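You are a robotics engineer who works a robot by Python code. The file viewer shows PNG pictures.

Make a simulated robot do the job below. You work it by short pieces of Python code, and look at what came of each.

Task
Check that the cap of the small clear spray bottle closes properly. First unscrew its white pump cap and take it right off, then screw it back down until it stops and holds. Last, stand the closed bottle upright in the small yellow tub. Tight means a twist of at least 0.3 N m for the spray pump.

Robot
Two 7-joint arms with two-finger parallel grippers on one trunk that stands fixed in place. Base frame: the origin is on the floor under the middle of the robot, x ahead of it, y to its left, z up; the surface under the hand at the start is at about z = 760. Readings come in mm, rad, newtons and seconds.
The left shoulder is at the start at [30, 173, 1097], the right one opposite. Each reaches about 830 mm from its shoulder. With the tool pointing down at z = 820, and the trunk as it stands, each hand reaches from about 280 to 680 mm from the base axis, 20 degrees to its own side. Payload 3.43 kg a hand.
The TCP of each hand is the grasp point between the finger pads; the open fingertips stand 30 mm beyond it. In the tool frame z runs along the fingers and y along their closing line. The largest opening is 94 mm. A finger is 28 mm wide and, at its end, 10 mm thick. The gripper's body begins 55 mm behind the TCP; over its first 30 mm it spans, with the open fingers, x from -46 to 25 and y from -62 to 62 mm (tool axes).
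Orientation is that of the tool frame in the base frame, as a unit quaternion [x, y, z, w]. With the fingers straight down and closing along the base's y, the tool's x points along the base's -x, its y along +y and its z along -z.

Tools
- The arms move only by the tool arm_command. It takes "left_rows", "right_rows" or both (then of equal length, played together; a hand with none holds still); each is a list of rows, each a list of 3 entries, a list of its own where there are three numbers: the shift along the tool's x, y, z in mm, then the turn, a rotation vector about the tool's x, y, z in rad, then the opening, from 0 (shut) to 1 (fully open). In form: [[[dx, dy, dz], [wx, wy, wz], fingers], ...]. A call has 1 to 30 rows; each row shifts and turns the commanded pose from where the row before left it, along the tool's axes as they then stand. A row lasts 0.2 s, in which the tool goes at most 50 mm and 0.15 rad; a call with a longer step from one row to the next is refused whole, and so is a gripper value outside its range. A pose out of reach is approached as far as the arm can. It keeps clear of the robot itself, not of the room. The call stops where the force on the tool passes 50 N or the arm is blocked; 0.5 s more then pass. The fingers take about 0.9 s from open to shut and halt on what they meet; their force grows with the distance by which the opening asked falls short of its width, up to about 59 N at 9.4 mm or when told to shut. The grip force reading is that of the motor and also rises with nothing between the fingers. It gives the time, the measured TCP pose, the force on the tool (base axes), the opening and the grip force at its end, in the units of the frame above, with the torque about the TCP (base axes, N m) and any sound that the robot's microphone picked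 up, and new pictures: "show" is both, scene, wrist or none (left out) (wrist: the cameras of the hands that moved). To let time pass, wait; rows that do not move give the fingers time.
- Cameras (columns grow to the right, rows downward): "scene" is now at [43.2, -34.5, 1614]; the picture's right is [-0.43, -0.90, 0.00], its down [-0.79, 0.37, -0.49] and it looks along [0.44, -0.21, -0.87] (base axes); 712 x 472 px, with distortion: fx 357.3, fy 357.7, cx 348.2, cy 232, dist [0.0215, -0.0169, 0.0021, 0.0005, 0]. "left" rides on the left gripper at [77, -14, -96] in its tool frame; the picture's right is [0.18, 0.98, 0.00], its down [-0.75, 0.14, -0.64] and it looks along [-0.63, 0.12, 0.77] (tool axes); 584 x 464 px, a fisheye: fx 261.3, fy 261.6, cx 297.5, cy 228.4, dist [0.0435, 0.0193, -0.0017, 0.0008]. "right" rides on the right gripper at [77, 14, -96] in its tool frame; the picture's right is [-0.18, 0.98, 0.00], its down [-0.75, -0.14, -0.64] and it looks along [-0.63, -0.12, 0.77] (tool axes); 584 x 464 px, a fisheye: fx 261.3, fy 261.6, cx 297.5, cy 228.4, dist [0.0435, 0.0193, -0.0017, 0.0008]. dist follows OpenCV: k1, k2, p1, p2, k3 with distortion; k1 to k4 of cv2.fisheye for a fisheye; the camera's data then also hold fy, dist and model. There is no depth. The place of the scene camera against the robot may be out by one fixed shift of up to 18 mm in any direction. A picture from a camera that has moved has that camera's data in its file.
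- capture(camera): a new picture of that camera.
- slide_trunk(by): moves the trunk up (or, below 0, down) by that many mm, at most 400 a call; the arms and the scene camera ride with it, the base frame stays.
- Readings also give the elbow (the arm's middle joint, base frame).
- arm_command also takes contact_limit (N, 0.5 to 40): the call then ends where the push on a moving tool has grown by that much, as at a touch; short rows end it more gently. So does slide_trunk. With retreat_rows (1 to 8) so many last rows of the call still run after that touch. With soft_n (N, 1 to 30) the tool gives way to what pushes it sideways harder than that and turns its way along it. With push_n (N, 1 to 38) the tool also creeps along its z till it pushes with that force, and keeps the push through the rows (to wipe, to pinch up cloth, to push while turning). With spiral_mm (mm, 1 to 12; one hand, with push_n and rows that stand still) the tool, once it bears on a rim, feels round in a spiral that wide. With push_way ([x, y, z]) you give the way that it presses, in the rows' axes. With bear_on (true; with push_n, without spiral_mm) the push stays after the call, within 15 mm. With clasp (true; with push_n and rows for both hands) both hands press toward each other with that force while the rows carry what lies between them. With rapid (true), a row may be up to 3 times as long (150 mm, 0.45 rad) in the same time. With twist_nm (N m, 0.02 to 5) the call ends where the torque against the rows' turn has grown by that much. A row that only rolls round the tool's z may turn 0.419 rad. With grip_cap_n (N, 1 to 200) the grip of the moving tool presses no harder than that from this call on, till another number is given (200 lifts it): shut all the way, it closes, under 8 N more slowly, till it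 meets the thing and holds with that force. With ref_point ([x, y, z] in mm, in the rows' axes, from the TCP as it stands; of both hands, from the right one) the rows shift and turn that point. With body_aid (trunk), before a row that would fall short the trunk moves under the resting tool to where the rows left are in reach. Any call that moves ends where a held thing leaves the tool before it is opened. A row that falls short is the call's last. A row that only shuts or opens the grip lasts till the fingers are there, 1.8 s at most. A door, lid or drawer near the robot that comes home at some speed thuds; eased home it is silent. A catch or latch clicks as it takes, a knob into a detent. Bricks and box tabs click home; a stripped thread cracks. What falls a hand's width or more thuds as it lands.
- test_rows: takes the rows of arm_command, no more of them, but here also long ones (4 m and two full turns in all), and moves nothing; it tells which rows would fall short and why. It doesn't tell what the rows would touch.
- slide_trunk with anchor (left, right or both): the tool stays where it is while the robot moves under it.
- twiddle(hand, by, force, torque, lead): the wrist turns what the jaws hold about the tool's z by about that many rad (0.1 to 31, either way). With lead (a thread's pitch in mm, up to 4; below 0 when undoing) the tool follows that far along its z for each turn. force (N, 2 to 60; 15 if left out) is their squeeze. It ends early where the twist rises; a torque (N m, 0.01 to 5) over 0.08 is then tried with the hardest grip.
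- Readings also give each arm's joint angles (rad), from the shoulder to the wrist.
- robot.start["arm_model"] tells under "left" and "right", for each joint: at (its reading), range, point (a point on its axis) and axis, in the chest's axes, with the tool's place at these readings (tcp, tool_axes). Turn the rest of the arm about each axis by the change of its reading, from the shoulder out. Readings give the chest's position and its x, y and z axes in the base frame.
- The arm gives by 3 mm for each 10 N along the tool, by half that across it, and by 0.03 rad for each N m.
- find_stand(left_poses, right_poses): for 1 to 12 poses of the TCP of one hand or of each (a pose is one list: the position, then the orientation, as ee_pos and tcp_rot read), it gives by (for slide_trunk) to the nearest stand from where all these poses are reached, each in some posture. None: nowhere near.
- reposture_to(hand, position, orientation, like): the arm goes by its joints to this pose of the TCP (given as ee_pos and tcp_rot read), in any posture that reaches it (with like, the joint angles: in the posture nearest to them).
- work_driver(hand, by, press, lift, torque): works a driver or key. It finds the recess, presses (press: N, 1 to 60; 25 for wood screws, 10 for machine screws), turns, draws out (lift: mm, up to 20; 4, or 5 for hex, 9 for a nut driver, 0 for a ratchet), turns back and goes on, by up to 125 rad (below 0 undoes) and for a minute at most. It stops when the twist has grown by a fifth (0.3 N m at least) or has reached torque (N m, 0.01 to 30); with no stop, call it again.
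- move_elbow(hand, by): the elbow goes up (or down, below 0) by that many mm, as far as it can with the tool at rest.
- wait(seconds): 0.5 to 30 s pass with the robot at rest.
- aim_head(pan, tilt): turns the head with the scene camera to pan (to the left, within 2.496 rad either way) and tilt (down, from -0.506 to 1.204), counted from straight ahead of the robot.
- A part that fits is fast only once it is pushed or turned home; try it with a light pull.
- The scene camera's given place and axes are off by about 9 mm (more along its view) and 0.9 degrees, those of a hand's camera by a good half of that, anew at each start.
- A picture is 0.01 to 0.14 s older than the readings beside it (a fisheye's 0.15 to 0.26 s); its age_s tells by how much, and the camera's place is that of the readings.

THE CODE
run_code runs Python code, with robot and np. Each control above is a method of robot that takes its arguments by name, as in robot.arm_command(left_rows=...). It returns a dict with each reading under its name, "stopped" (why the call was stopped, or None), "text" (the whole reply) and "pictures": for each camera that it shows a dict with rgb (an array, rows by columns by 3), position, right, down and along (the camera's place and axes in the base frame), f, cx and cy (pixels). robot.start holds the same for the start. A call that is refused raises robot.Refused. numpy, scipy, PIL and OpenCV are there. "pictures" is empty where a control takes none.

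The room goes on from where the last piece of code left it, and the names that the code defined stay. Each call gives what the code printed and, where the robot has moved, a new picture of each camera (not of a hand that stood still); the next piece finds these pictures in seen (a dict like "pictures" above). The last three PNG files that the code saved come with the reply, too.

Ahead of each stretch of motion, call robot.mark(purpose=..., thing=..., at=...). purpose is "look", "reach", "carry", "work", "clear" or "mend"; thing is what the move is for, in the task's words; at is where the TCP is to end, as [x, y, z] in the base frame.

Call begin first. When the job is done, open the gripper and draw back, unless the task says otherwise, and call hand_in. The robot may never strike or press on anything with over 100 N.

Request:
begin()

```text
The code runs in /workdir/runs/start0.
clock: 0.0
left_ee_pos: [429.5, -11.4, 1102.3]
left_tcp_rot: [0.001, 1.0, 0.001, 0.0]
left_force: [-0.4, 0.2, 0.1]
left_moment: [0.01, 0.02, 0.03]
left_grip_width: 94.1
left_grip_force: 0.2
left_joint angles: [-0.541, 0.539, 0.014, 1.58, -0.323, 1.23, 0.693]
left_elbow: [200.4, 165.2, 1379.3]
right_ee_pos: [477.5, -378.5, 1119.1]
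right_tcp_rot: [0.0, 1.0, 0.0, 0.0]
right_force: [0.2, -0.4, 0.1]
right_moment: [0.0, -0.01, 0.01]
right_grip_width: 94.0
right_grip_force: 0.1
right_joint angles: [0.257, 0.412, 0.007, 1.272, -0.347, 1.379, -0.197]
right_elbow: [187.2, -307.9, 1346.6]
trunk travel left (down, up): [-214.0, 196.0]
chest position: [-1.2, 0.0, 1097.2]
chest axes: [[1.0, 0.0004, 0.0], [-0.0004, 1.0, 0.0], [0.0, 0.0, 1.0]]
head pan, tilt: [-0.44, 1.059]
at 0 s; pictures: scene, right, left
```

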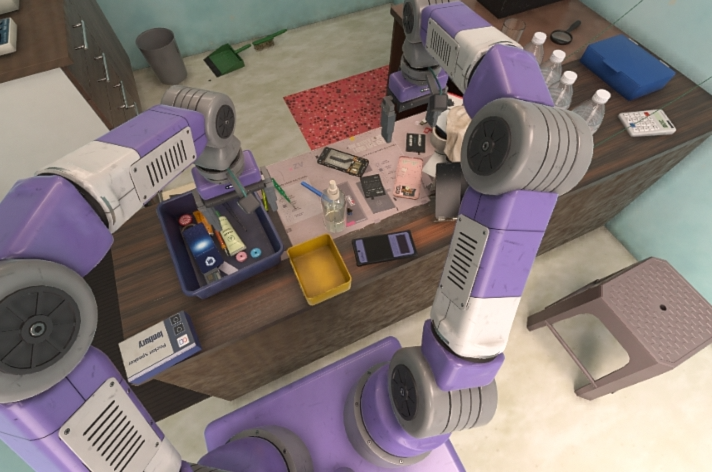

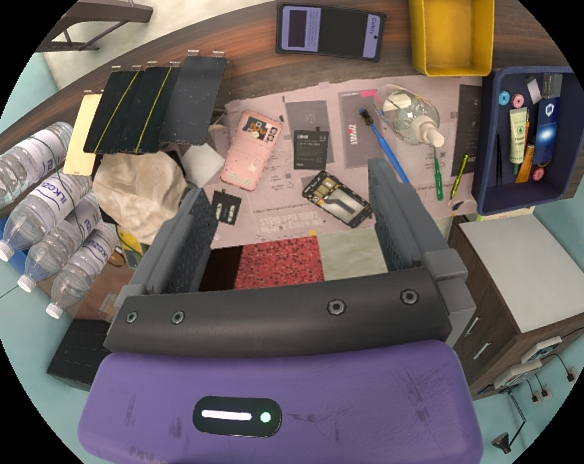

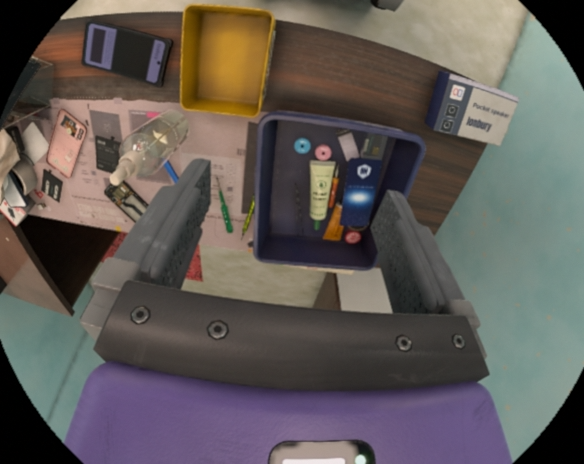

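```python
import cv2, json
from PIL import Image
s=robot.start
print(s.keys())
for k,p in s['pictures'].items():
    print(k,{a:(b if a!='rgb' else b.shape) for a,b in p.items()})
print(s['arm_model'])
def crop(p,box,sc,name):
    im=Image.fromarray(p['rgb'] if isinstance(p,dict) else p).crop(box)
    im=im.resize((im.width*sc,im.height*sc),Image.BICUBIC); im.save(name)
P=s['pictures']
crop(P['scene'],(260,140,440,320),5,'a.png')
crop(P['right'],(350,40,500,190),6,'b.png')
crop(P['left'],(80,70,230,220),6,'c.png')
```

```text
dict_keys(['stopped', 'text', 'clock', 'left_ee_pos', 'left_tcp_rot', 'left_force', 'left_moment', 'left_grip_width', 'left_grip_force', 'left_joint angles', 'left_elbow', 'right_ee_pos', 'right_tcp_rot', 'right_force', 'right_moment', 'right_grip_width', 'right_grip_force', 'right_joint angles', 'right_elbow', 'trunk travel left (down, up)', 'chest position', 'chest axes', 'head pan, tilt', 'pictures', 'arm_model'])
scene {'position': array([  43.2,  -34.5, 1614. ]), 'right': array([-0.4259, -0.9048,  0.    ]), 'down': array([-0.7891,  0.3714, -0.4892]), 'along': array([ 0.4426, -0.2084, -0.8722]), 'f': 357.3, 'cx': 348.2, 'cy': 232.0, 'fy': 357.7, 'dist': array([ 0.0215, -0.0169,  0.0021,  0.0005,  0.    ]), 'model': 'radial', 'age_s': 0.018, 'rgb': (472, 712, 3)}
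right {'position': array([ 402.1, -364.5, 1215.8]), 'right': array([1.824e-01, 9.833e-01, 9.000e-04]), 'down': array([ 0.754 , -0.1404,  0.6417]), 'along': array([ 0.6311, -0.1164, -0.767 ]), 'f': 261.3, 'cx': 297.5, 'cy': 228.4, 'fy': 261.6, 'dist': array([ 0.0435,  0.0193, -0.0017,  0.0008]), 'model': 'fisheye', 'age_s': 0.216, 'rgb': (464, 584, 3)}
left {'position': array([ 352.1,  -23.9, 1197. ]), 'right': array([-1.857e-01,  9.827e-01,  8.000e-04]), 'down': array([0.7529, 0.1417, 0.6428]), 'along': array([ 0.6315,  0.12  , -0.7661]), 'f': 261.3, 'cx': 297.5, 'cy': 228.4, 'fy': 261.6, 'dist': array([ 0.0435,  0.0193, -0.0017,  0.0008]), 'model': 'fisheye', 'age_s': 0.222, 'rgb': (464, 584, 3)}
{'left': {'at': [-0.54053, 0.53913, 0.01361, 1.57917, -0.32219, 1.22976, 0.69359], 'range': [[-2.25147, 2.25147], [-1.46608, 2.05949], [-2.56563, 2.56563], [0.03491, 2.56563], [-2.86234, 2.86234], [-2.00713, 2.00713], [-3.00197, 3.00197]], 'point': [[30.0, 119.2, -148.5], [30.0, 173.4, 0.0], [72.6, 177.9, 86.7], [197.8, 166.9, 277.5], [282.7, 111.0, 277.4], [429.4, -10.8, 209.7], [429.4, -10.8, 139.7]], 'axis': [[0.0, 0.3429, 0.9394], [0.5147, 0.8054, -0.294], [-0.4402, -0.046, -0.8967], [0.5246, 0.7973, -0.2985], [-0.725, 0.6022, 0.3344], [0.639, 0.7692, 0.0], [0.0, 0.0001, 1.0]], 'slides': [False, False, False, False, False, False, False], 'tcp': [429.4, -10.8, 4.7], 'tool_axes': [[-1.0, -0.0004, 0.0], [-0.0004, 1.0, -0.0001], [0.0, -0.0001, -1.0]]}, 'right': {'at': [0.25674, 0.4119, 0.00716, 1.27217, -0.34802, 1.37916, -0.1974], 'range': [[-2.25147, 2.25147], [-1.46608, 2.05949], [-2.56563, 2.56563], [0.03491, 2.56563], [-2.86234, 2.86234], [-2.00713, 2.00713], [-3.00197, 3.00197]], 'point': [[30.0, -119.2, -148.5], [30.0, -173.4, 0.0], [67.4, -213.1, 79.9], [186.3, -308.2,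 250.2], [281.9, -339.6, 264.8], [476.7, -378.5, 226.3], [476.7, -378.5, 156.3]], 'axis': [[0.0, 0.3429, -0.9394], [0.254, 0.9086, 0.3317], [0.3872, -0.4097, 0.826], [0.2477, 0.9091, 0.3349], [0.9627, -0.1921, -0.1904], [0.1957, 0.9807, 0.0001], [0.0, 0.0001, -1.0]], 'slides': [False, False, False, False, False, False, False], 'tcp': [476.7, -378.5, 21.3], 'tool_axes': [[-1.0, -0.0004, 0.0], [-0.0004, 1.0, 0.0001], [0.0, 0.0001, -1.0]]}}
at 0 s; pictures: a.png, b.png, c.png
```

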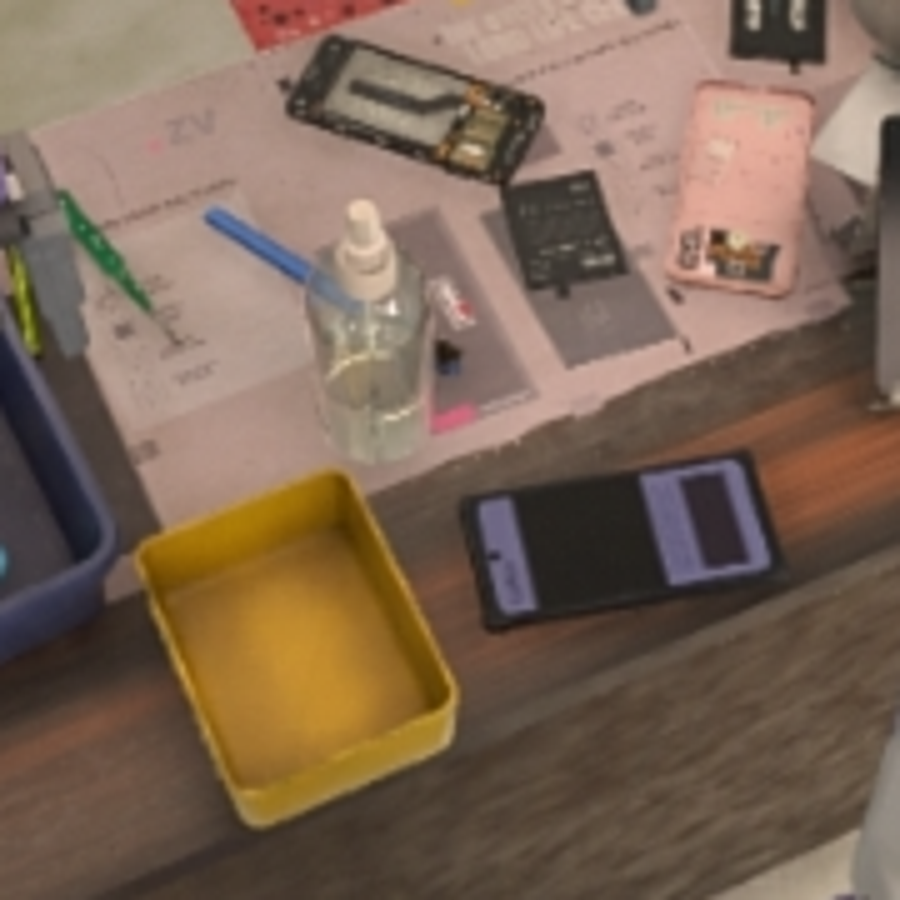

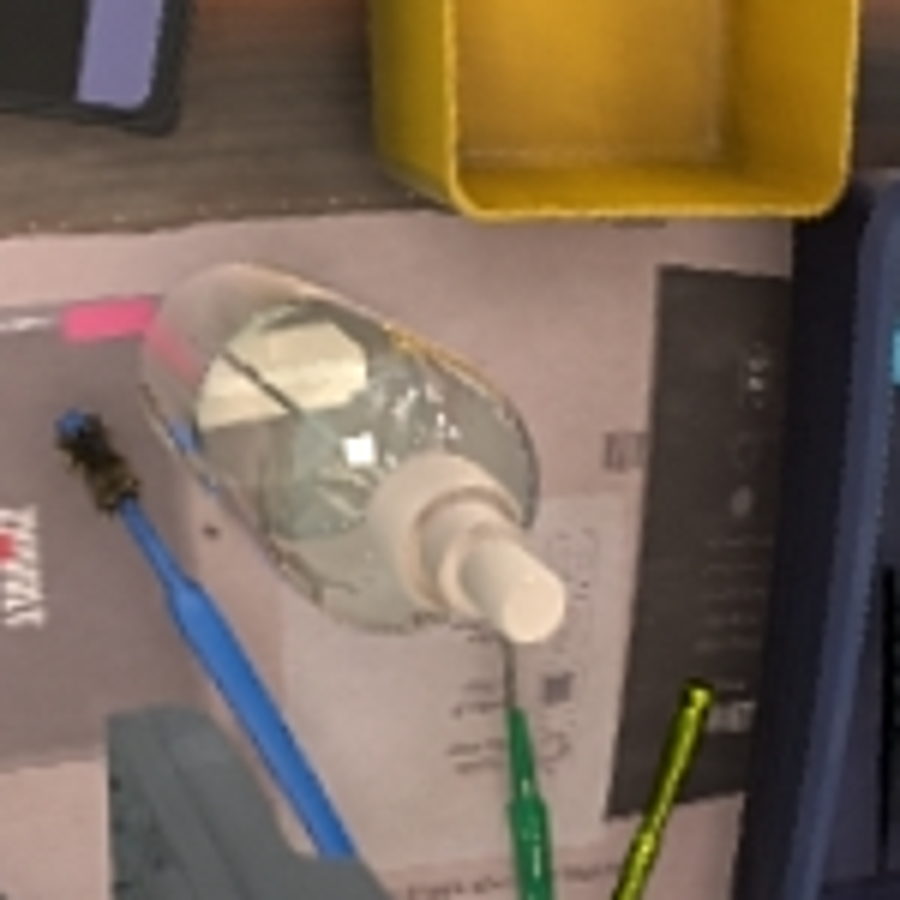

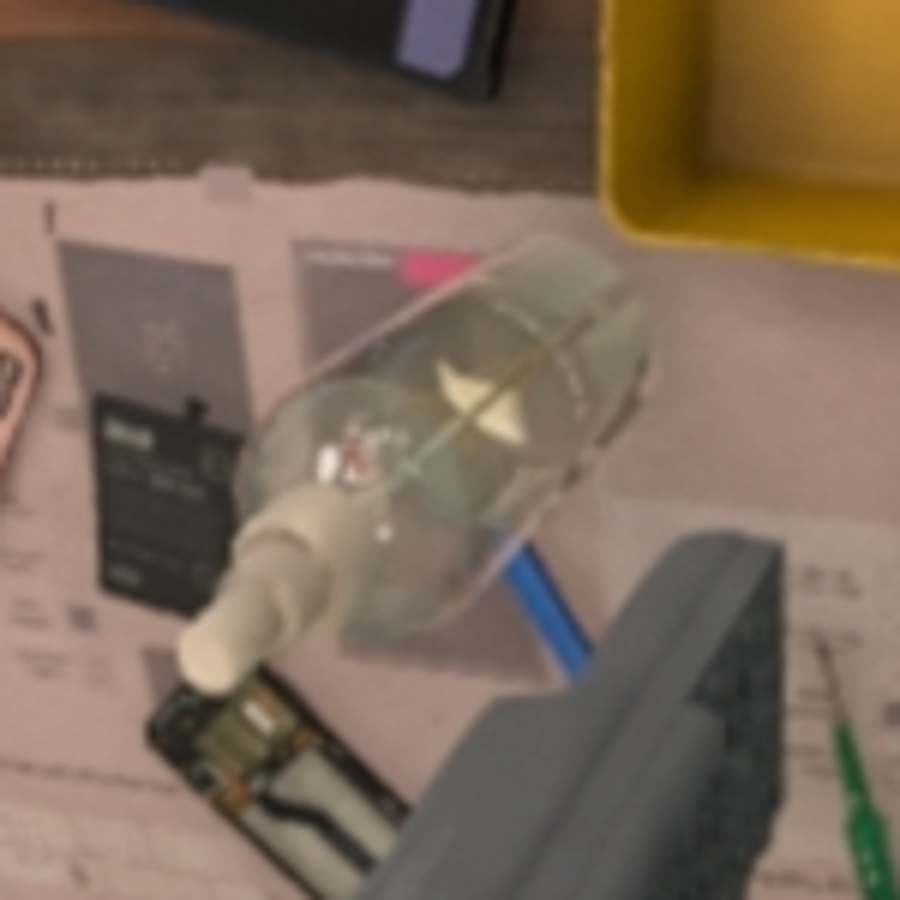

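```python
from scipy.spatial.transform import Rotation as R
from scipy.optimize import least_squares
np.set_printoptions(precision=3,suppress=True,linewidth=160)
def KD(p): return np.array([[p['f'],0,p['cx']],[0,p.get('fy',p['f']),p['cy']],[0,0,1.]]),np.array(p['dist'],float)
def ray(p,uv):
    K,D=KD(p); x=np.array([[uv]],float)
    n=(cv2.fisheye.undistortPoints(x,K,D) if p['model']=='fisheye' else cv2.undistortPoints(x,K,D))[0,0]
    d=n[0]*np.array(p['right'])+n[1]*np.array(p['down'])+np.array(p['along'])
    return np.array(p['position'],float),d/np.linalg.norm(d)
def proj(p,X):
    X=np.atleast_2d(np.array(X,float))-p['position']; M=np.array([p['right'],p['down'],p['along']]); c=X@M.T
    K,D=KD(p)
    if p['model']=='fisheye':
        r=np.hypot(c[:,0],c[:,1]); th=np.arctan2(r,c[:,2]); td=th*(1+D[0]*th**2+D[1]*th**4+D[2]*th**6+D[3]*th**8)
        return np.c_[K[0,0]*td*c[:,0]/r+K[0,2],K[1,1]*td*c[:,1]/r+K[1,2]]
    return cv2.projectPoints(c,np.zeros(3),np.zeros(3),K,D)[0][:,0]
def tri(obs):
    A=np.zeros((3,3));b=np.zeros(3);rs=[ray(p,uv) for p,uv in obs]
    for o,d in rs:
        M=np.eye(3)-np.outer(d,d);A+=M;b+=M@o
    X=np.linalg.solve(A,b)
    return X,[round(float(np.linalg.norm(np.cross(X-o,d))),1) for o,d in rs]
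def onz(p,uv,z):
    o,d=ray(p,uv); return o+d*(z-o[2])/d[2]
S,Rr,L=P['scene'],P['right'],P['left']
cs=lambda x,y:(260+x/5-.5,140+y/5-.5); cr=lambda x,y:(350+x/6-.5,40+y/6-.5); cl=lambda x,y:(80+x/6-.5,70+y/6-.5)
print('top',tri([(S,cs(361,212)),(Rr,cr(532,607)),(L,cl(209,659))]),tri([(Rr,cr(532,607)),(L,cl(209,659))]))
print('pink corner',tri([(S,cs(477,425)),(Rr,cr(62,308)),(L,cl(397,252))]),tri([(Rr,cr(62,308)),(L,cl(397,252))]))
print('green drv',tri([(S,cs(150,308)),(Rr,cr(515,708)),(L,cl(845,728))]),tri([(Rr,cr(515,708)),(L,cl(845,728))]))
print('tub corner top',tri([(S,cs(340,468)),(Rr,cr(462,212)),(L,cl(618,230))]))
print('tub corner top',tri([(S,cs(137,550)),(Rr,cr(840,205)),(L,(258,115))]))
print('tub corner top',tri([(S,cs(456,700)),(L,(186,6))]))
print('tub corner top',tri([(S,cs(238,797)),(L,(273,14))]))
print('base', onz(S,cs(377,415),762), onz(Rr,cr(240,355),762), onz(L,cl(555,330),762))
crop(P['scene'],(140,130,500,400),3,'a.png')
crop(P['left'],(150,0,450,280),4,'c.png')
```

```text
top (array([ 522.544, -220.264,  945.345]), [4.1, 1.9, 2.9]) (array([ 522.734, -222.456,  947.365]), [0.6, 0.6])
pink corner (array([ 497.367, -272.452,  752.315]), [5.2, 2.7, 4.0]) (array([ 497.481, -274.344,  756.919]), [1.5, 1.5])
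green drv (array([ 643.05 , -126.975,  760.507]), [3.0, 1.3, 1.8]) (array([ 644.673, -125.652,  759.833]), [0.1, 0.1])
tub corner top (array([ 469.143, -177.498,  813.131]), [1.1, 1.4, 1.9])
tub corner top (array([467.375, -63.322, 815.757]), [2.6, 1.9, 3.4])
tub corner top (array([ 322.488, -172.024,  831.638]), [0.7, 0.7])
tub corner top (array([323.23 , -61.431, 829.461]), [1.7, 1.7])
base [ 518.599 -217.534  762.   ] [ 517.138 -223.497  762.   ] [ 515.283 -219.769  762.   ]
at 0 s; pictures: a.png, c.png
```

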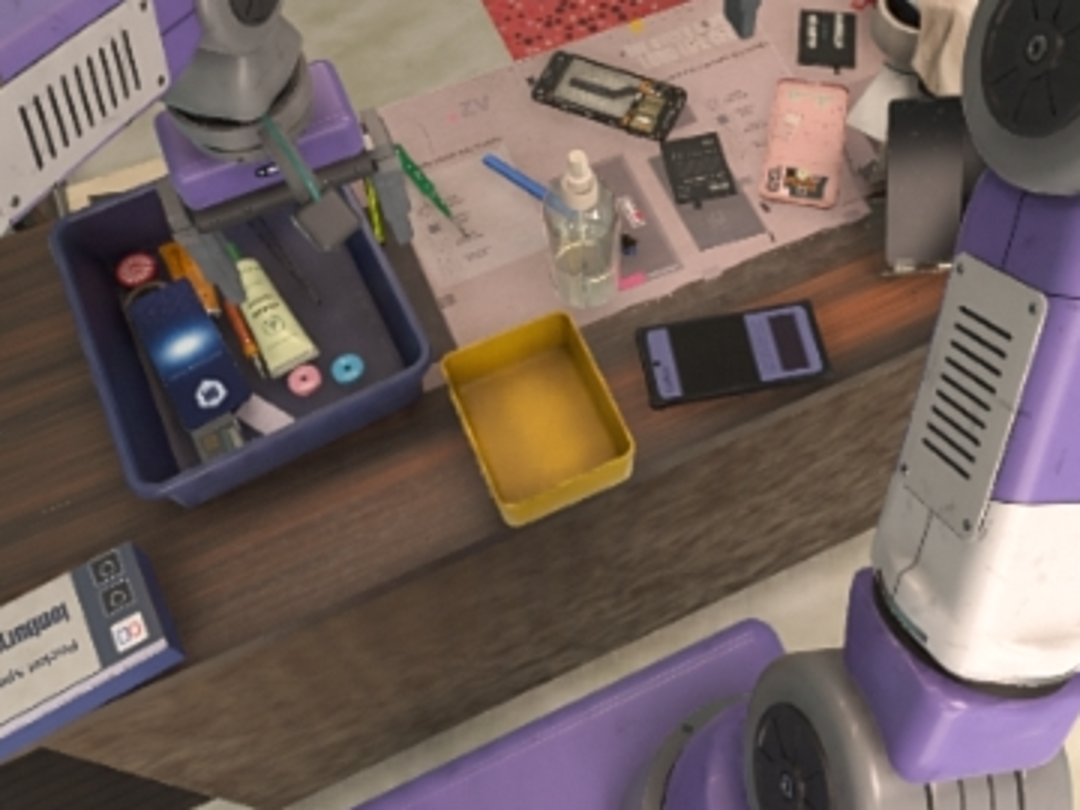

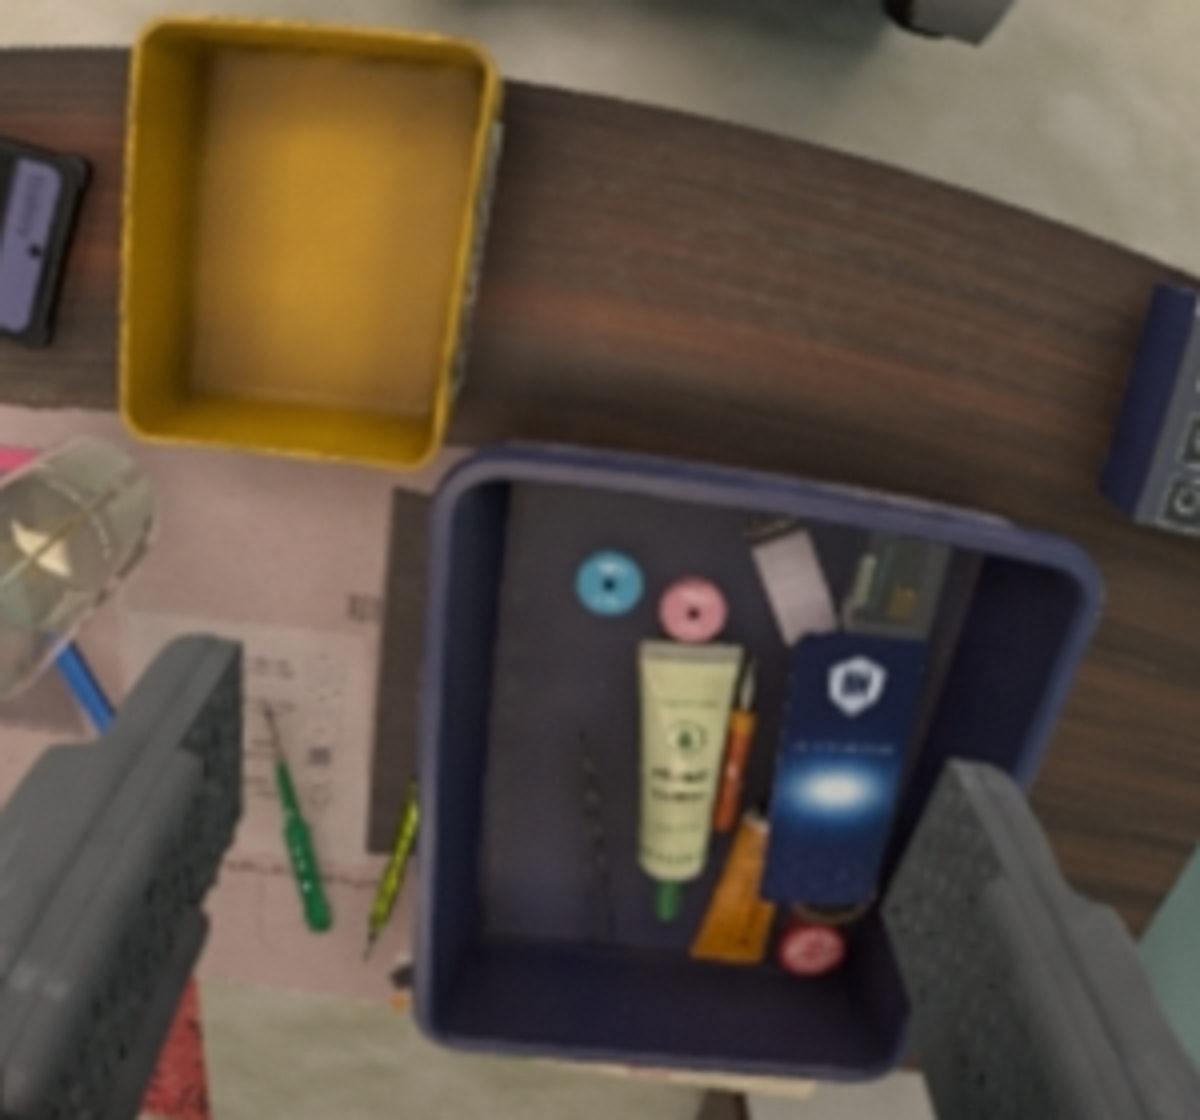

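```python
def overlay(p,box,sc,name,c,prof,axis=(0,0,1),extra=None):
    im=np.array(Image.fromarray(p['rgb']).crop(box).resize(((box[2]-box[0])*sc,(box[3]-box[1])*sc),Image.BICUBIC))
    t=np.linspace(0,2*np.pi,48)
    a=np.array(axis,float);a/=np.linalg.norm(a);e1=np.cross([0,1,0],a);e1/=np.linalg.norm(e1);e2=np.cross(a,e1)
    for h,r in prof:
        X=np.array(c)+h*a+r*(np.outer(np.cos(t),e1)+np.outer(np.sin(t),e2))
        for u in (proj(p,X)-box[:2]+.5)*sc: cv2.circle(im,(int(u[0]),int(u[1])),1,(255,0,0),-1)
    if extra is not None:
        for u in (proj(p,extra)-box[:2]+.5)*sc: cv2.circle(im,(int(u[0]),int(u[1])),2,(0,255,255),-1)
    Image.fromarray(im).save(name)
prof=[(0,30),(110,30),(132,15),(150,15),(163,11),(187,7)]
c=(522,-222,760)
overlay(Rr,(350,40,500,190),6,'b.png',c,prof);overlay(L,(80,70,230,220),6,'c.png',c,prof);overlay(S,(300,165,375,245),11,'a.png',c,prof)
print('bin',tri([(S,(140+425/3,130+358/3)),(L,(150+455/4,470/4)),(Rr,(497,71))]))
st=dict(robot.start)
def pose(h,s=None):
    s=s or st
    return np.array(s[h+'_ee_pos'],float),R.from_quat(s[h+'_tcp_rot'])
def side(phi,tilt=0):
    z=np.array([np.cos(phi)*np.cos(tilt),np.sin(phi)*np.cos(tilt),-np.sin(tilt)]);y=np.array([np.sin(phi),-np.cos(phi),0]);return R.from_matrix(np.c_[np.cross(y,z),y,z])
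def down(yaw): return R.from_euler('z',yaw)*R.from_quat([0,1,0,0])
def to_rows(p0,r0,pts):
    rows=[]
    for p,r,g in pts:
        rows.append([r0.inv().apply(p-p0).tolist(),(r0.inv()*r).as_rotvec().tolist(),float(g)]);p0,r0=p,r
    return rows
def line(p0,r0,p1,r1,n,g0,g1=None,ease=True):
    g1=g0 if g1 is None else g1; w=(r0.inv()*r1).as_rotvec();p1=np.array(p1,float)
    v=np.ones(n)
    if ease and n>=5: v[0]=v[-1]=.35;v[1]=v[-2]=.75
    s=np.cumsum(v)/v.sum()
    return [(p0+(p1-p0)*u,r0*R.from_rotvec(w*u),g0+(g1-g0)*u) for u in s]
pl,rl=pose('left')
for ph in (-90,-70,-55):
    r1=side(np.radians(ph)); G=np.array([396,-120,930.]); W=G-90*r1.apply([0,0,1])
    pts=line(pl,rl,W,r1,20,1)+line(W,r1,G,r1,3,1)
    print(ph,robot.test_rows(left_rows=to_rows(pl,rl,pts))['text'])
```

```text
bin (array([465.278, -53.245, 825.331]), [3.4, 2.0, 2.6])
-90 every row is in reach
-70 every row is in reach
-55 every row is in reach
at 0 s; pictures: scene, b.png, c.png, a.png
```

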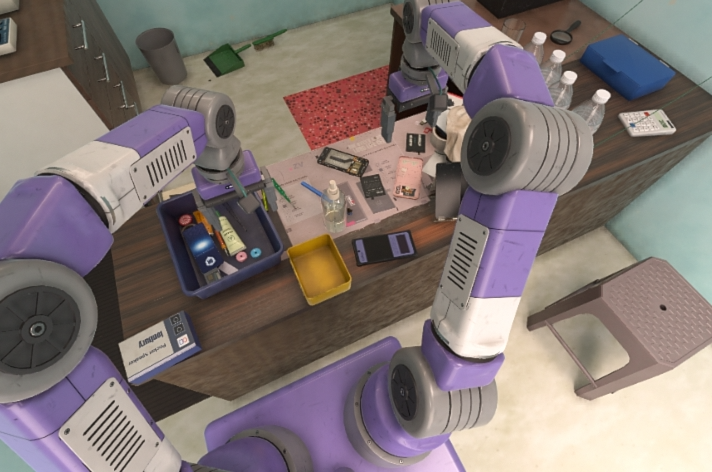

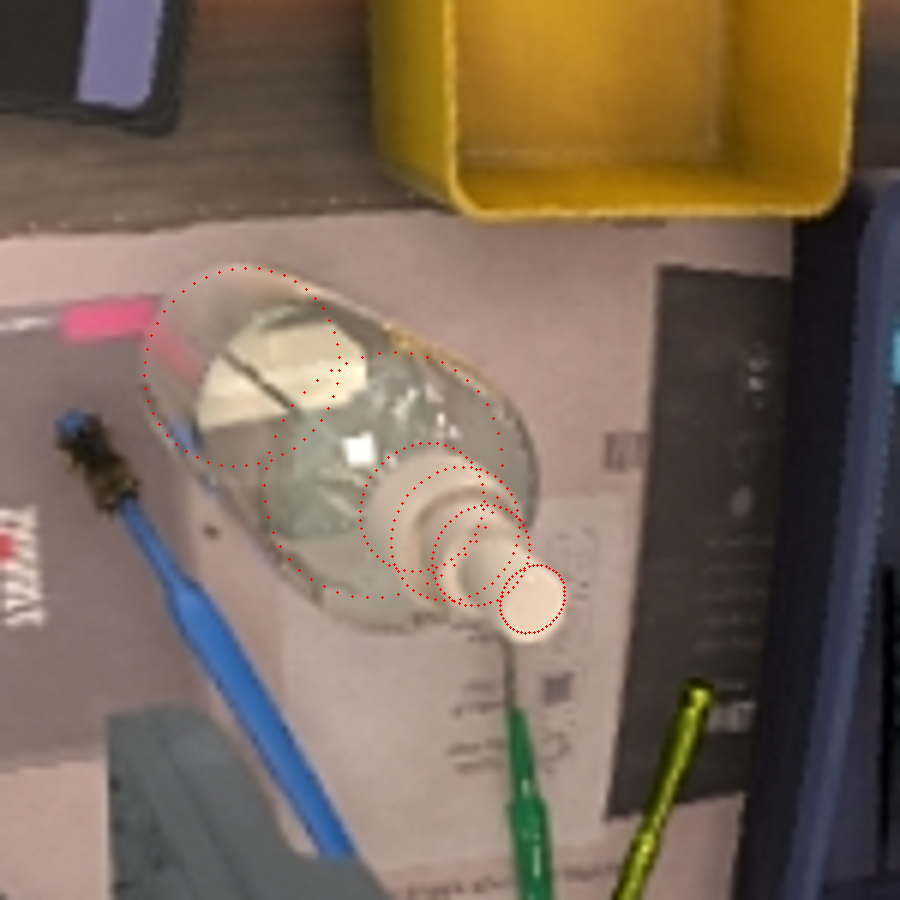

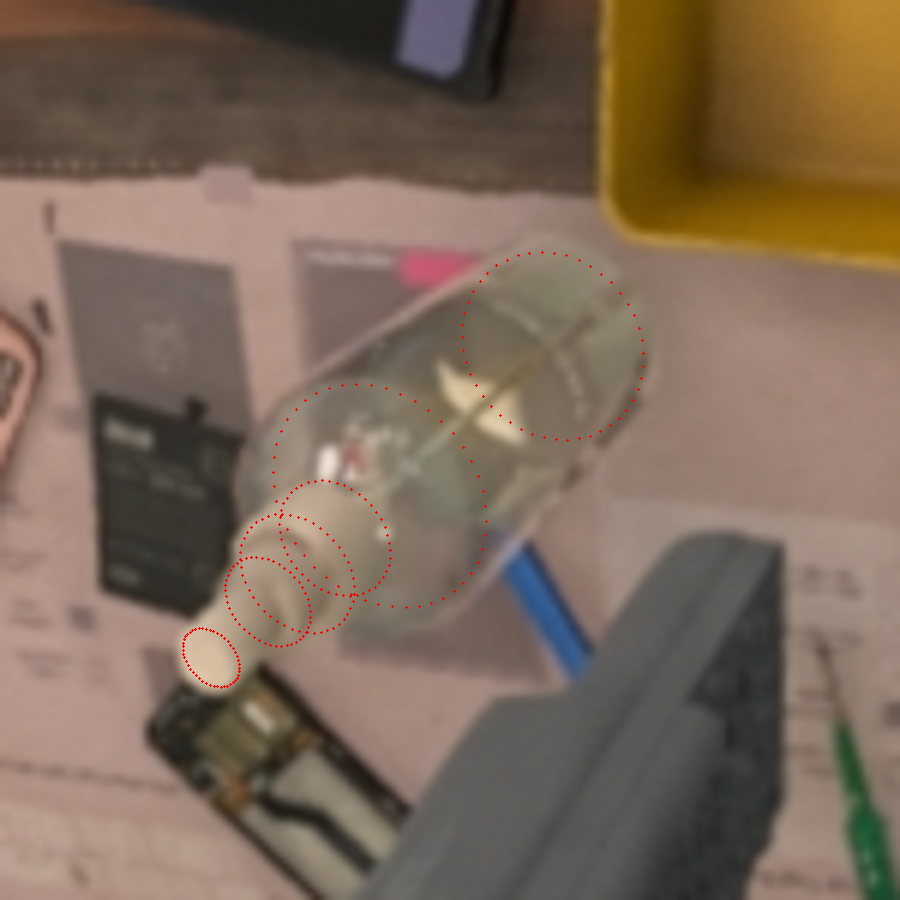

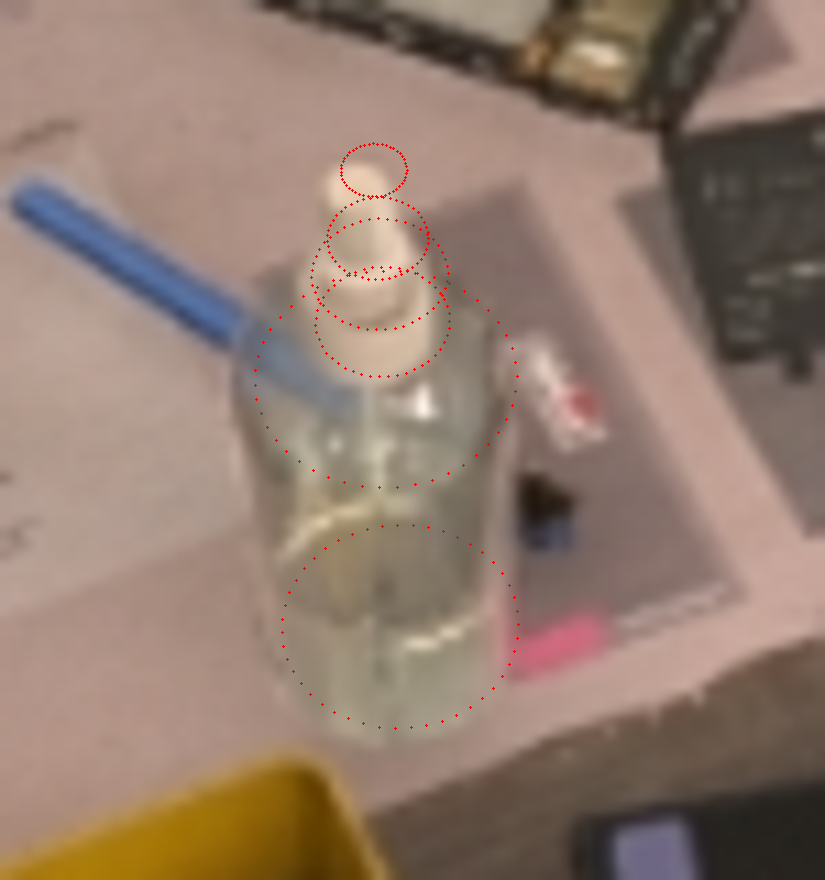

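```python
AM=robot.start['arm_model']; CH=np.array([-1.2,0,1097.2])
def fk(h,q):
    m=AM[h];Rm=np.eye(3);t=np.zeros(3);pts=[]
    for i in range(7):
        p=np.array(m['point'][i]);a=np.array(m['axis'][i]);a=a/np.linalg.norm(a)
        pts.append(Rm@p+t+CH)
        Ri=R.from_rotvec(a*(q[i]-m['at'][i])).as_matrix();t=t+Rm@(p-Ri@p);Rm=Rm@Ri
    return Rm@np.array(m['tcp'])+t+CH,R.from_matrix(Rm@np.array(m['tool_axes']).T),pts
def track(h,q,pts):
    q=np.array(q,float);out=[]
    for p,r,g in pts:
        for it in range(8):
            a,b,_=fk(h,q);e=np.r_[(p-a)/300,(r*b.inv()).as_rotvec()];J=np.zeros((6,7))
            for i in range(7):
                d=q.copy();d[i]+=1e-5;a2,b2,_=fk(h,d);J[:,i]=np.r_[(a2-a)/300,(b2*b.inv()).as_rotvec()]/1e-5
            q+=J.T@np.linalg.solve(J@J.T+1e-4*np.eye(6),e)
        out.append(q.copy())
    return out
for ph in (-100,-90,-70,-55):
    r1=side(np.radians(ph)); G=np.array([396,-120,925.]); W=G-90*r1.apply([0,0,1])
    o=track('left',st['left_joint angles'],line(pl,rl,W,r1,20,1)+line(W,r1,G,r1,3,1))
    print(ph,o[19],o[-1],fk('left',o[-1])[2][3])
pr,rr=pose('right')
A=np.array([522,-222,990.]);B=np.array([396,-120,1007.])
o=track('right',st['right_joint angles'],line(pr,rr,A,down(-2.2),20,1)+line(A,down(-2.2),B,down(-2.2),5,1)+line(B,down(-2.2),B+[0,0,160],down(-2.2),5,1))
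print(o[19],o[24],o[-1],fk('right',o[-1])[2][3])
print(robot.test_rows(right_rows=to_rows(pr,rr,[(A,down(-2.2),1),(B,down(-2.2),1),(B,down(0),1),(B,down(3.1),1),(B+[0,0,165],down(3.1),1)]))['text'])
```

```text
-100 [0.348 1.133 0.271 1.749 0.975 1.145 0.449] [0.233 1.226 0.364 1.772 1.107 0.967 0.376] [ 337.861  256.702 1149.628]
-90 [0.457 1.096 0.338 1.957 1.148 0.979 0.235] [0.329 1.227 0.446 1.916 1.32  0.817 0.139] [ 331.189  282.19  1141.155]
-70 [ 0.694  1.172  0.509  2.305  1.712  0.779 -0.459] [ 0.486  1.318  0.595  2.151  1.97   0.737 -0.587] [ 320.572  315.032 1101.153]
-55 [ 0.709  1.321  0.517  2.487  2.159  1.014 -1.019] [ 0.498  1.424  0.638  2.265  2.357  0.978 -1.019] [ 322.78   307.369 1068.314]
[-0.227  0.675 -0.382  1.485 -0.136  0.996  2.199] [-0.594  0.408 -0.425  2.028 -0.245  0.823  2.569] [-0.713  0.228 -0.401  1.706 -0.25   1.345  2.587] [ 116.949 -224.269 1405.168]
every row is in reach
at 0 s; pictures: scene
```

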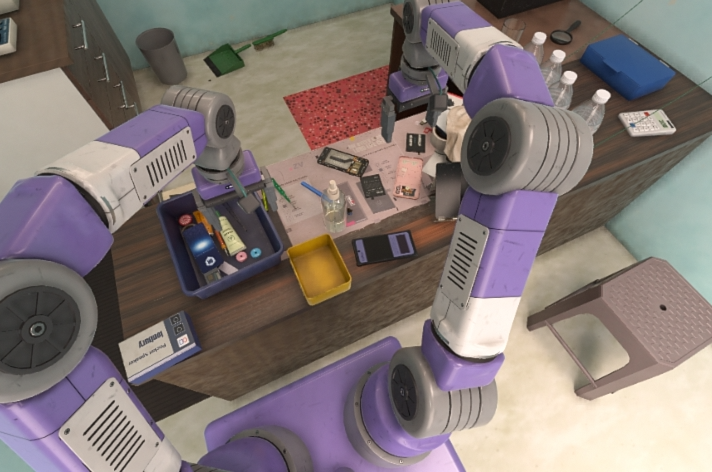

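```python
hist=[]
def show(s):
    print('stopped:',s['stopped'])
    for h in('left','right'):
        p,r=pose(h,s)
        print(h,p,'z',r.apply([0,0,1]),'x',r.apply([1,0,0]),'F',s[h+'_force'],'M',s[h+'_moment'],'w',s[h+'_grip_width'],'g',s[h+'_grip_force'],'q',s[h+'_joint angles'])
cmd={'left':pose('left'),'right':pose('right')}
def go(left=None,right=None,**kw):
    global st
    a={}
    if left: a['left_rows']=to_rows(*cmd['left'],left)
    if right: a['right_rows']=to_rows(*cmd['right'],right)
    s=robot.arm_command(**a,**kw); st={**st,**s}; hist.append(s)
    for h,pts in(('left',left),('right',right)):
        if pts: cmd[h]=(pts[-1][0],pts[-1][1]) if not s['stopped'] else pose(h)
    return s
RL=side(np.radians(-80)); G=np.array([396,-120,925.]); W=G-90*RL.apply([0,0,1])
Y0=-2.2
robot.mark(purpose='reach',thing='white pump cap of the small clear spray bottle',at=A.tolist())
s=go(left=line(*cmd['left'],W,RL,18,1),right=line(*cmd['right'],A,down(Y0),18,1,0.6))
print(s['text']);show(st)
```

```text
clock: 4.1
left_ee_pos: [380.2, -31.4, 923.6]
left_tcp_rot: [0.542, -0.452, 0.544, 0.454]
left_force: [-0.9, 1.1, -0.3]
left_moment: [0.0, 0.0, -0.01]
left_grip_width: 94.1
left_grip_force: 0.0
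left_joint angles: [0.579, 1.112, 0.422, 2.147, 1.4, 0.846, -0.077]
left_elbow: [291.5, 360.2, 1150.9]
right_ee_pos: [522.3, -221.9, 988.4]
right_tcp_rot: [0.892, 0.453, -0.002, 0.001]
right_force: [0.1, 0.2, -0.7]
right_moment: [0.03, 0.0, 0.01]
right_grip_width: 57.2
right_grip_force: 0.1
right_joint angles: [-0.243, 0.679, -0.407, 1.489, -0.119, 0.995, 2.187]
right_elbow: [255.5, -212.2, 1327.1]
left joints allow a turn about the tool's z of: [5.061, -2.967]
right joints allow a turn about the tool's z of: [1.571, -5.76]
trunk travel left (down, up): [-214.0, 196.0]
chest position: [-1.0, -0.1, 1097.3]
chest axes: [[1.0, 0.0, -0.0002], [0.0, 1.0, 0.0001], [0.0002, -0.0001, 1.0]]
head pan, tilt: [-0.44, 1.059]
stopped: None
left [380.2 -31.4 923.6] z [ 0.179 -0.984  0.004] x [-0.     0.004  1.   ] F [-0.9, 1.1, -0.3] M [0.0, 0.0, -0.01] w 94.1 g 0.0 q [0.579, 1.112, 0.422, 2.147, 1.4, 0.846, -0.077]
right [ 522.3 -221.9  988.4] z [-0.003 -0.004 -1.   ] x [ 0.59   0.807 -0.004] F [0.1, 0.2, -0.7] M [0.03, 0.0, 0.01] w 57.2 g 0.1 q [-0.243, 0.679, -0.407, 1.489, -0.119, 0.995, 2.187]
at 4 s; pictures: scene, right, left
```

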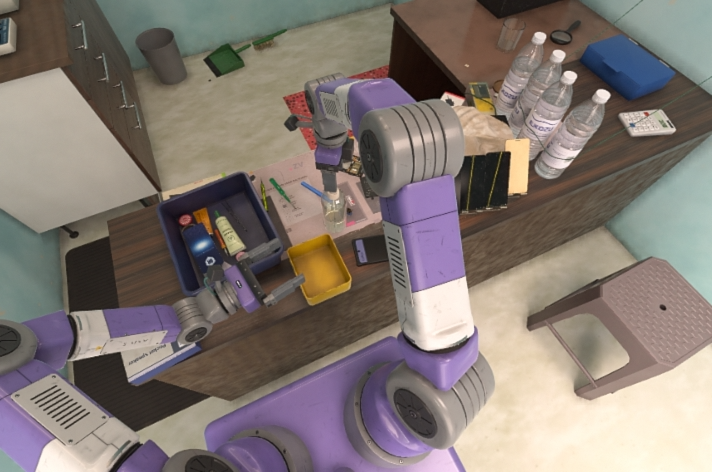

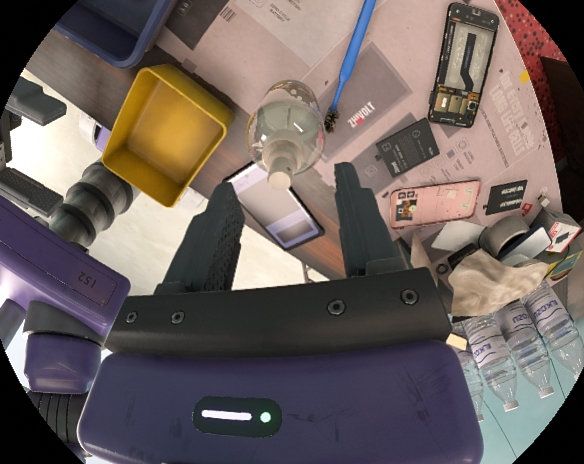

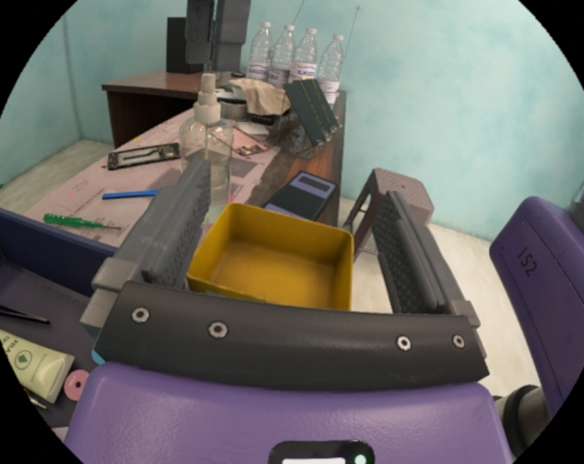

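```python
P1=dict(seen)
def fingers(h,s=None,zs=(30,)):
    s=s or st;p,r=pose(h,s);w=s[h+'_grip_width']/2
    return p+r.apply([[x,sy*(w+t),z] for x in(-14,14) for sy in(-1,1) for t in(0,10) for z in zs]+[[0,0,30],[0,0,0]])
prof=[(0,32),(122,32),(135,15),(153,15),(165,11),(188,7.5)]
overlay(P1['right'],(205,70,375,240),6,'b.png',c,prof,extra=fingers('right'));overlay(P1['left'],(155,20,275,170),7,'c.png',c,prof,extra=fingers('right'))
crop(P1['left'],(155,20,275,170),7,'a.png')
```

```text
at 4 s; pictures: b.png, c.png, a.png
```

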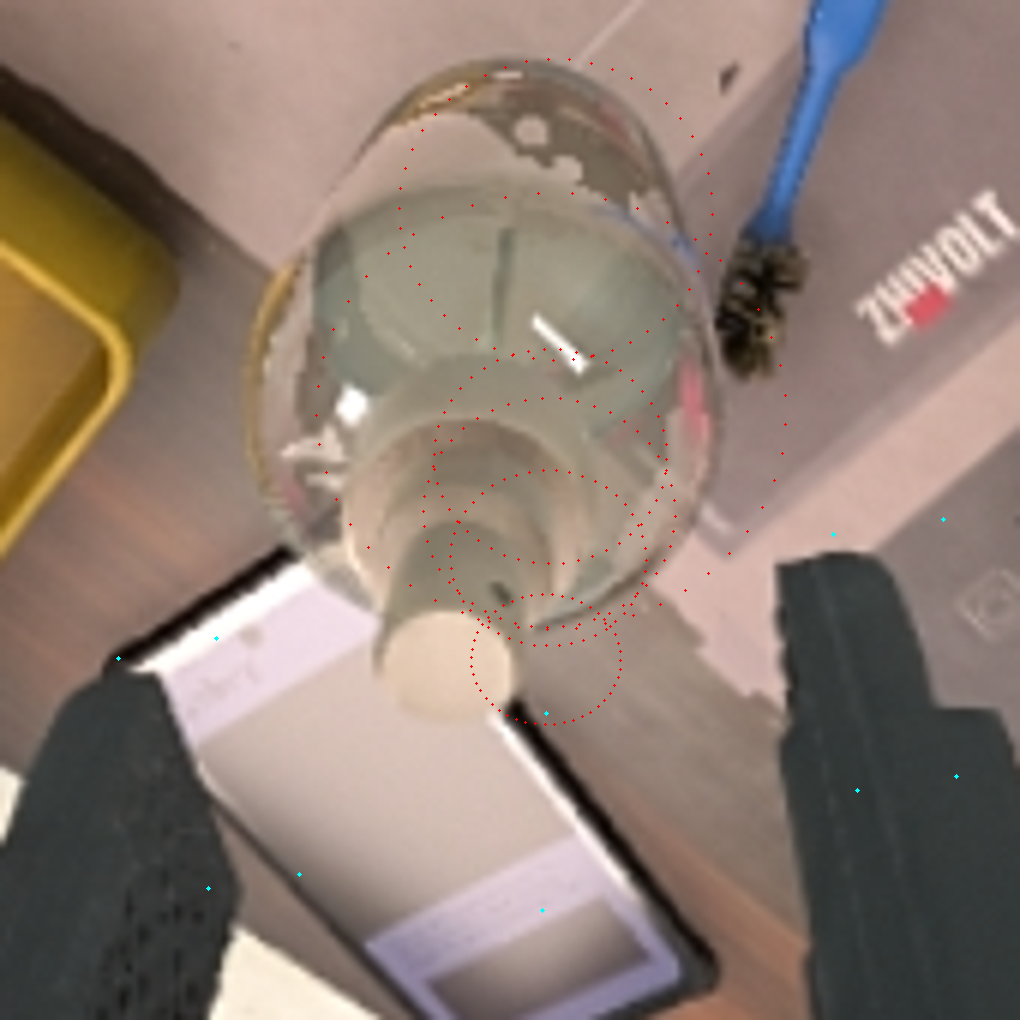

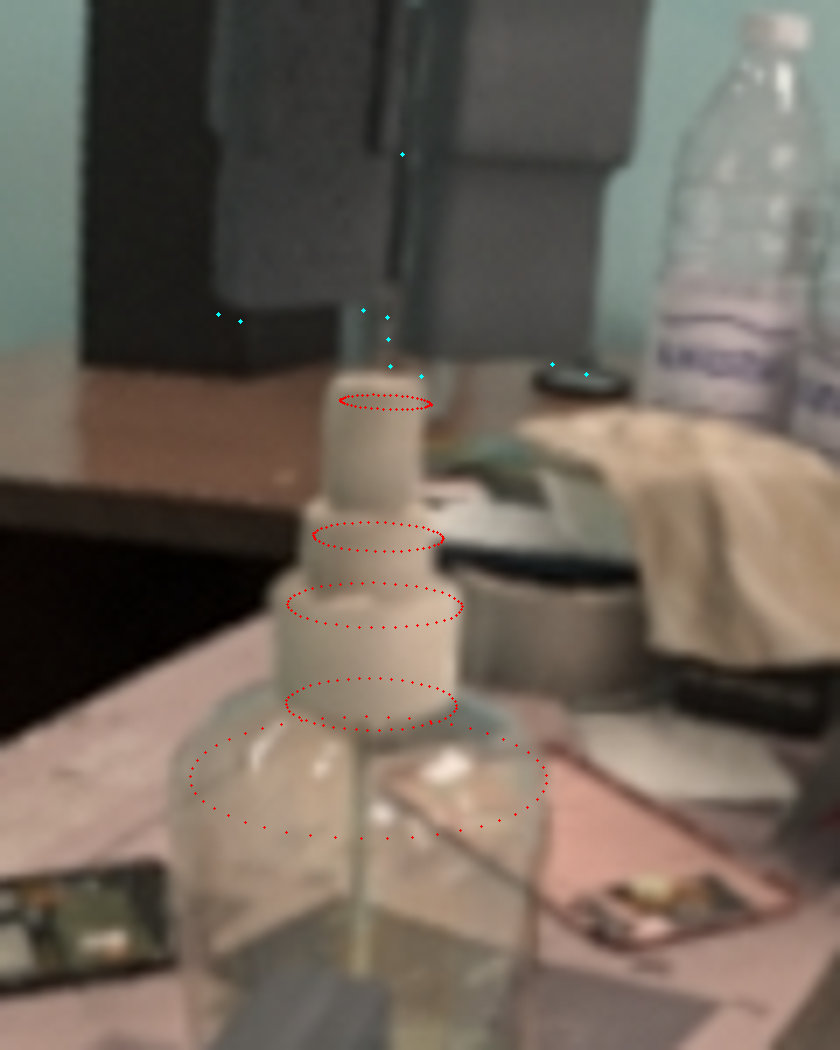

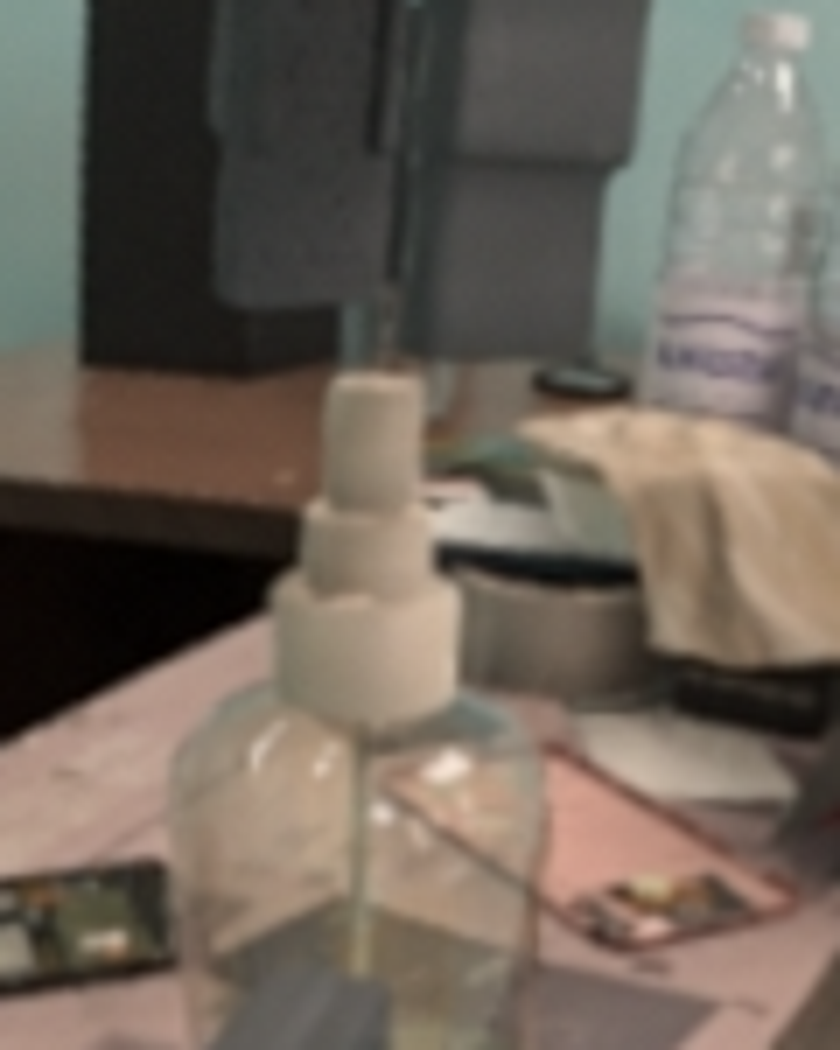

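```python
views={'s0':(P['scene'],'scene'),'r0':(P['right'],'right'),'l0':(P['left'],'left'),'r1':(P1['right'],'right'),'l1':(P1['left'],'left')}
xs=np.arange(780,300,-1.);ys=np.arange(0,-560,-1.)
XX,YY=np.meshgrid(xs,ys,indexing='ij');GP=np.c_[XX.ravel(),YY.ravel(),np.full(XX.size,762.)]
def rect(p):
    u=proj(p,GP).reshape(*XX.shape,2).astype(np.float32);return cv2.remap(p['rgb'],u[...,0],u[...,1],cv2.INTER_CUBIC)
RC={k:rect(v[0]) for k,v in views.items()}
Image.fromarray(np.vstack([np.hstack([RC['s0'],RC['r0'],RC['l0']]),np.hstack([RC['r1'],RC['l1'],RC['l1']*0])])).save('a.png')
def mosaic(items,name,half=20,sc=10):
    ims=[]
    for p,(u,v) in items:
        im=np.array(Image.fromarray(p['rgb']).crop((u-half,v-half,u+half,v+half)).resize((2*half*sc,)*2,Image.BICUBIC));im=(255*(im/255.)**.7).astype(np.uint8);ims.append(im)
    n=(len(ims)+1)//2
    if len(ims)%2: ims.append(ims[0]*0)
    Image.fromarray(np.vstack([np.hstack(ims[:n]),np.hstack(ims[n:])])).save(name)
mosaic([(P['right'],(200,200)),(P['right'],(375,170)),(P1['right'],(228,192)),(P1['right'],(342,172)),(P['left'],(202,170)),(P['left'],(392,202))],'b.png')
```

```text
at 4 s; pictures: a.png, b.png
```

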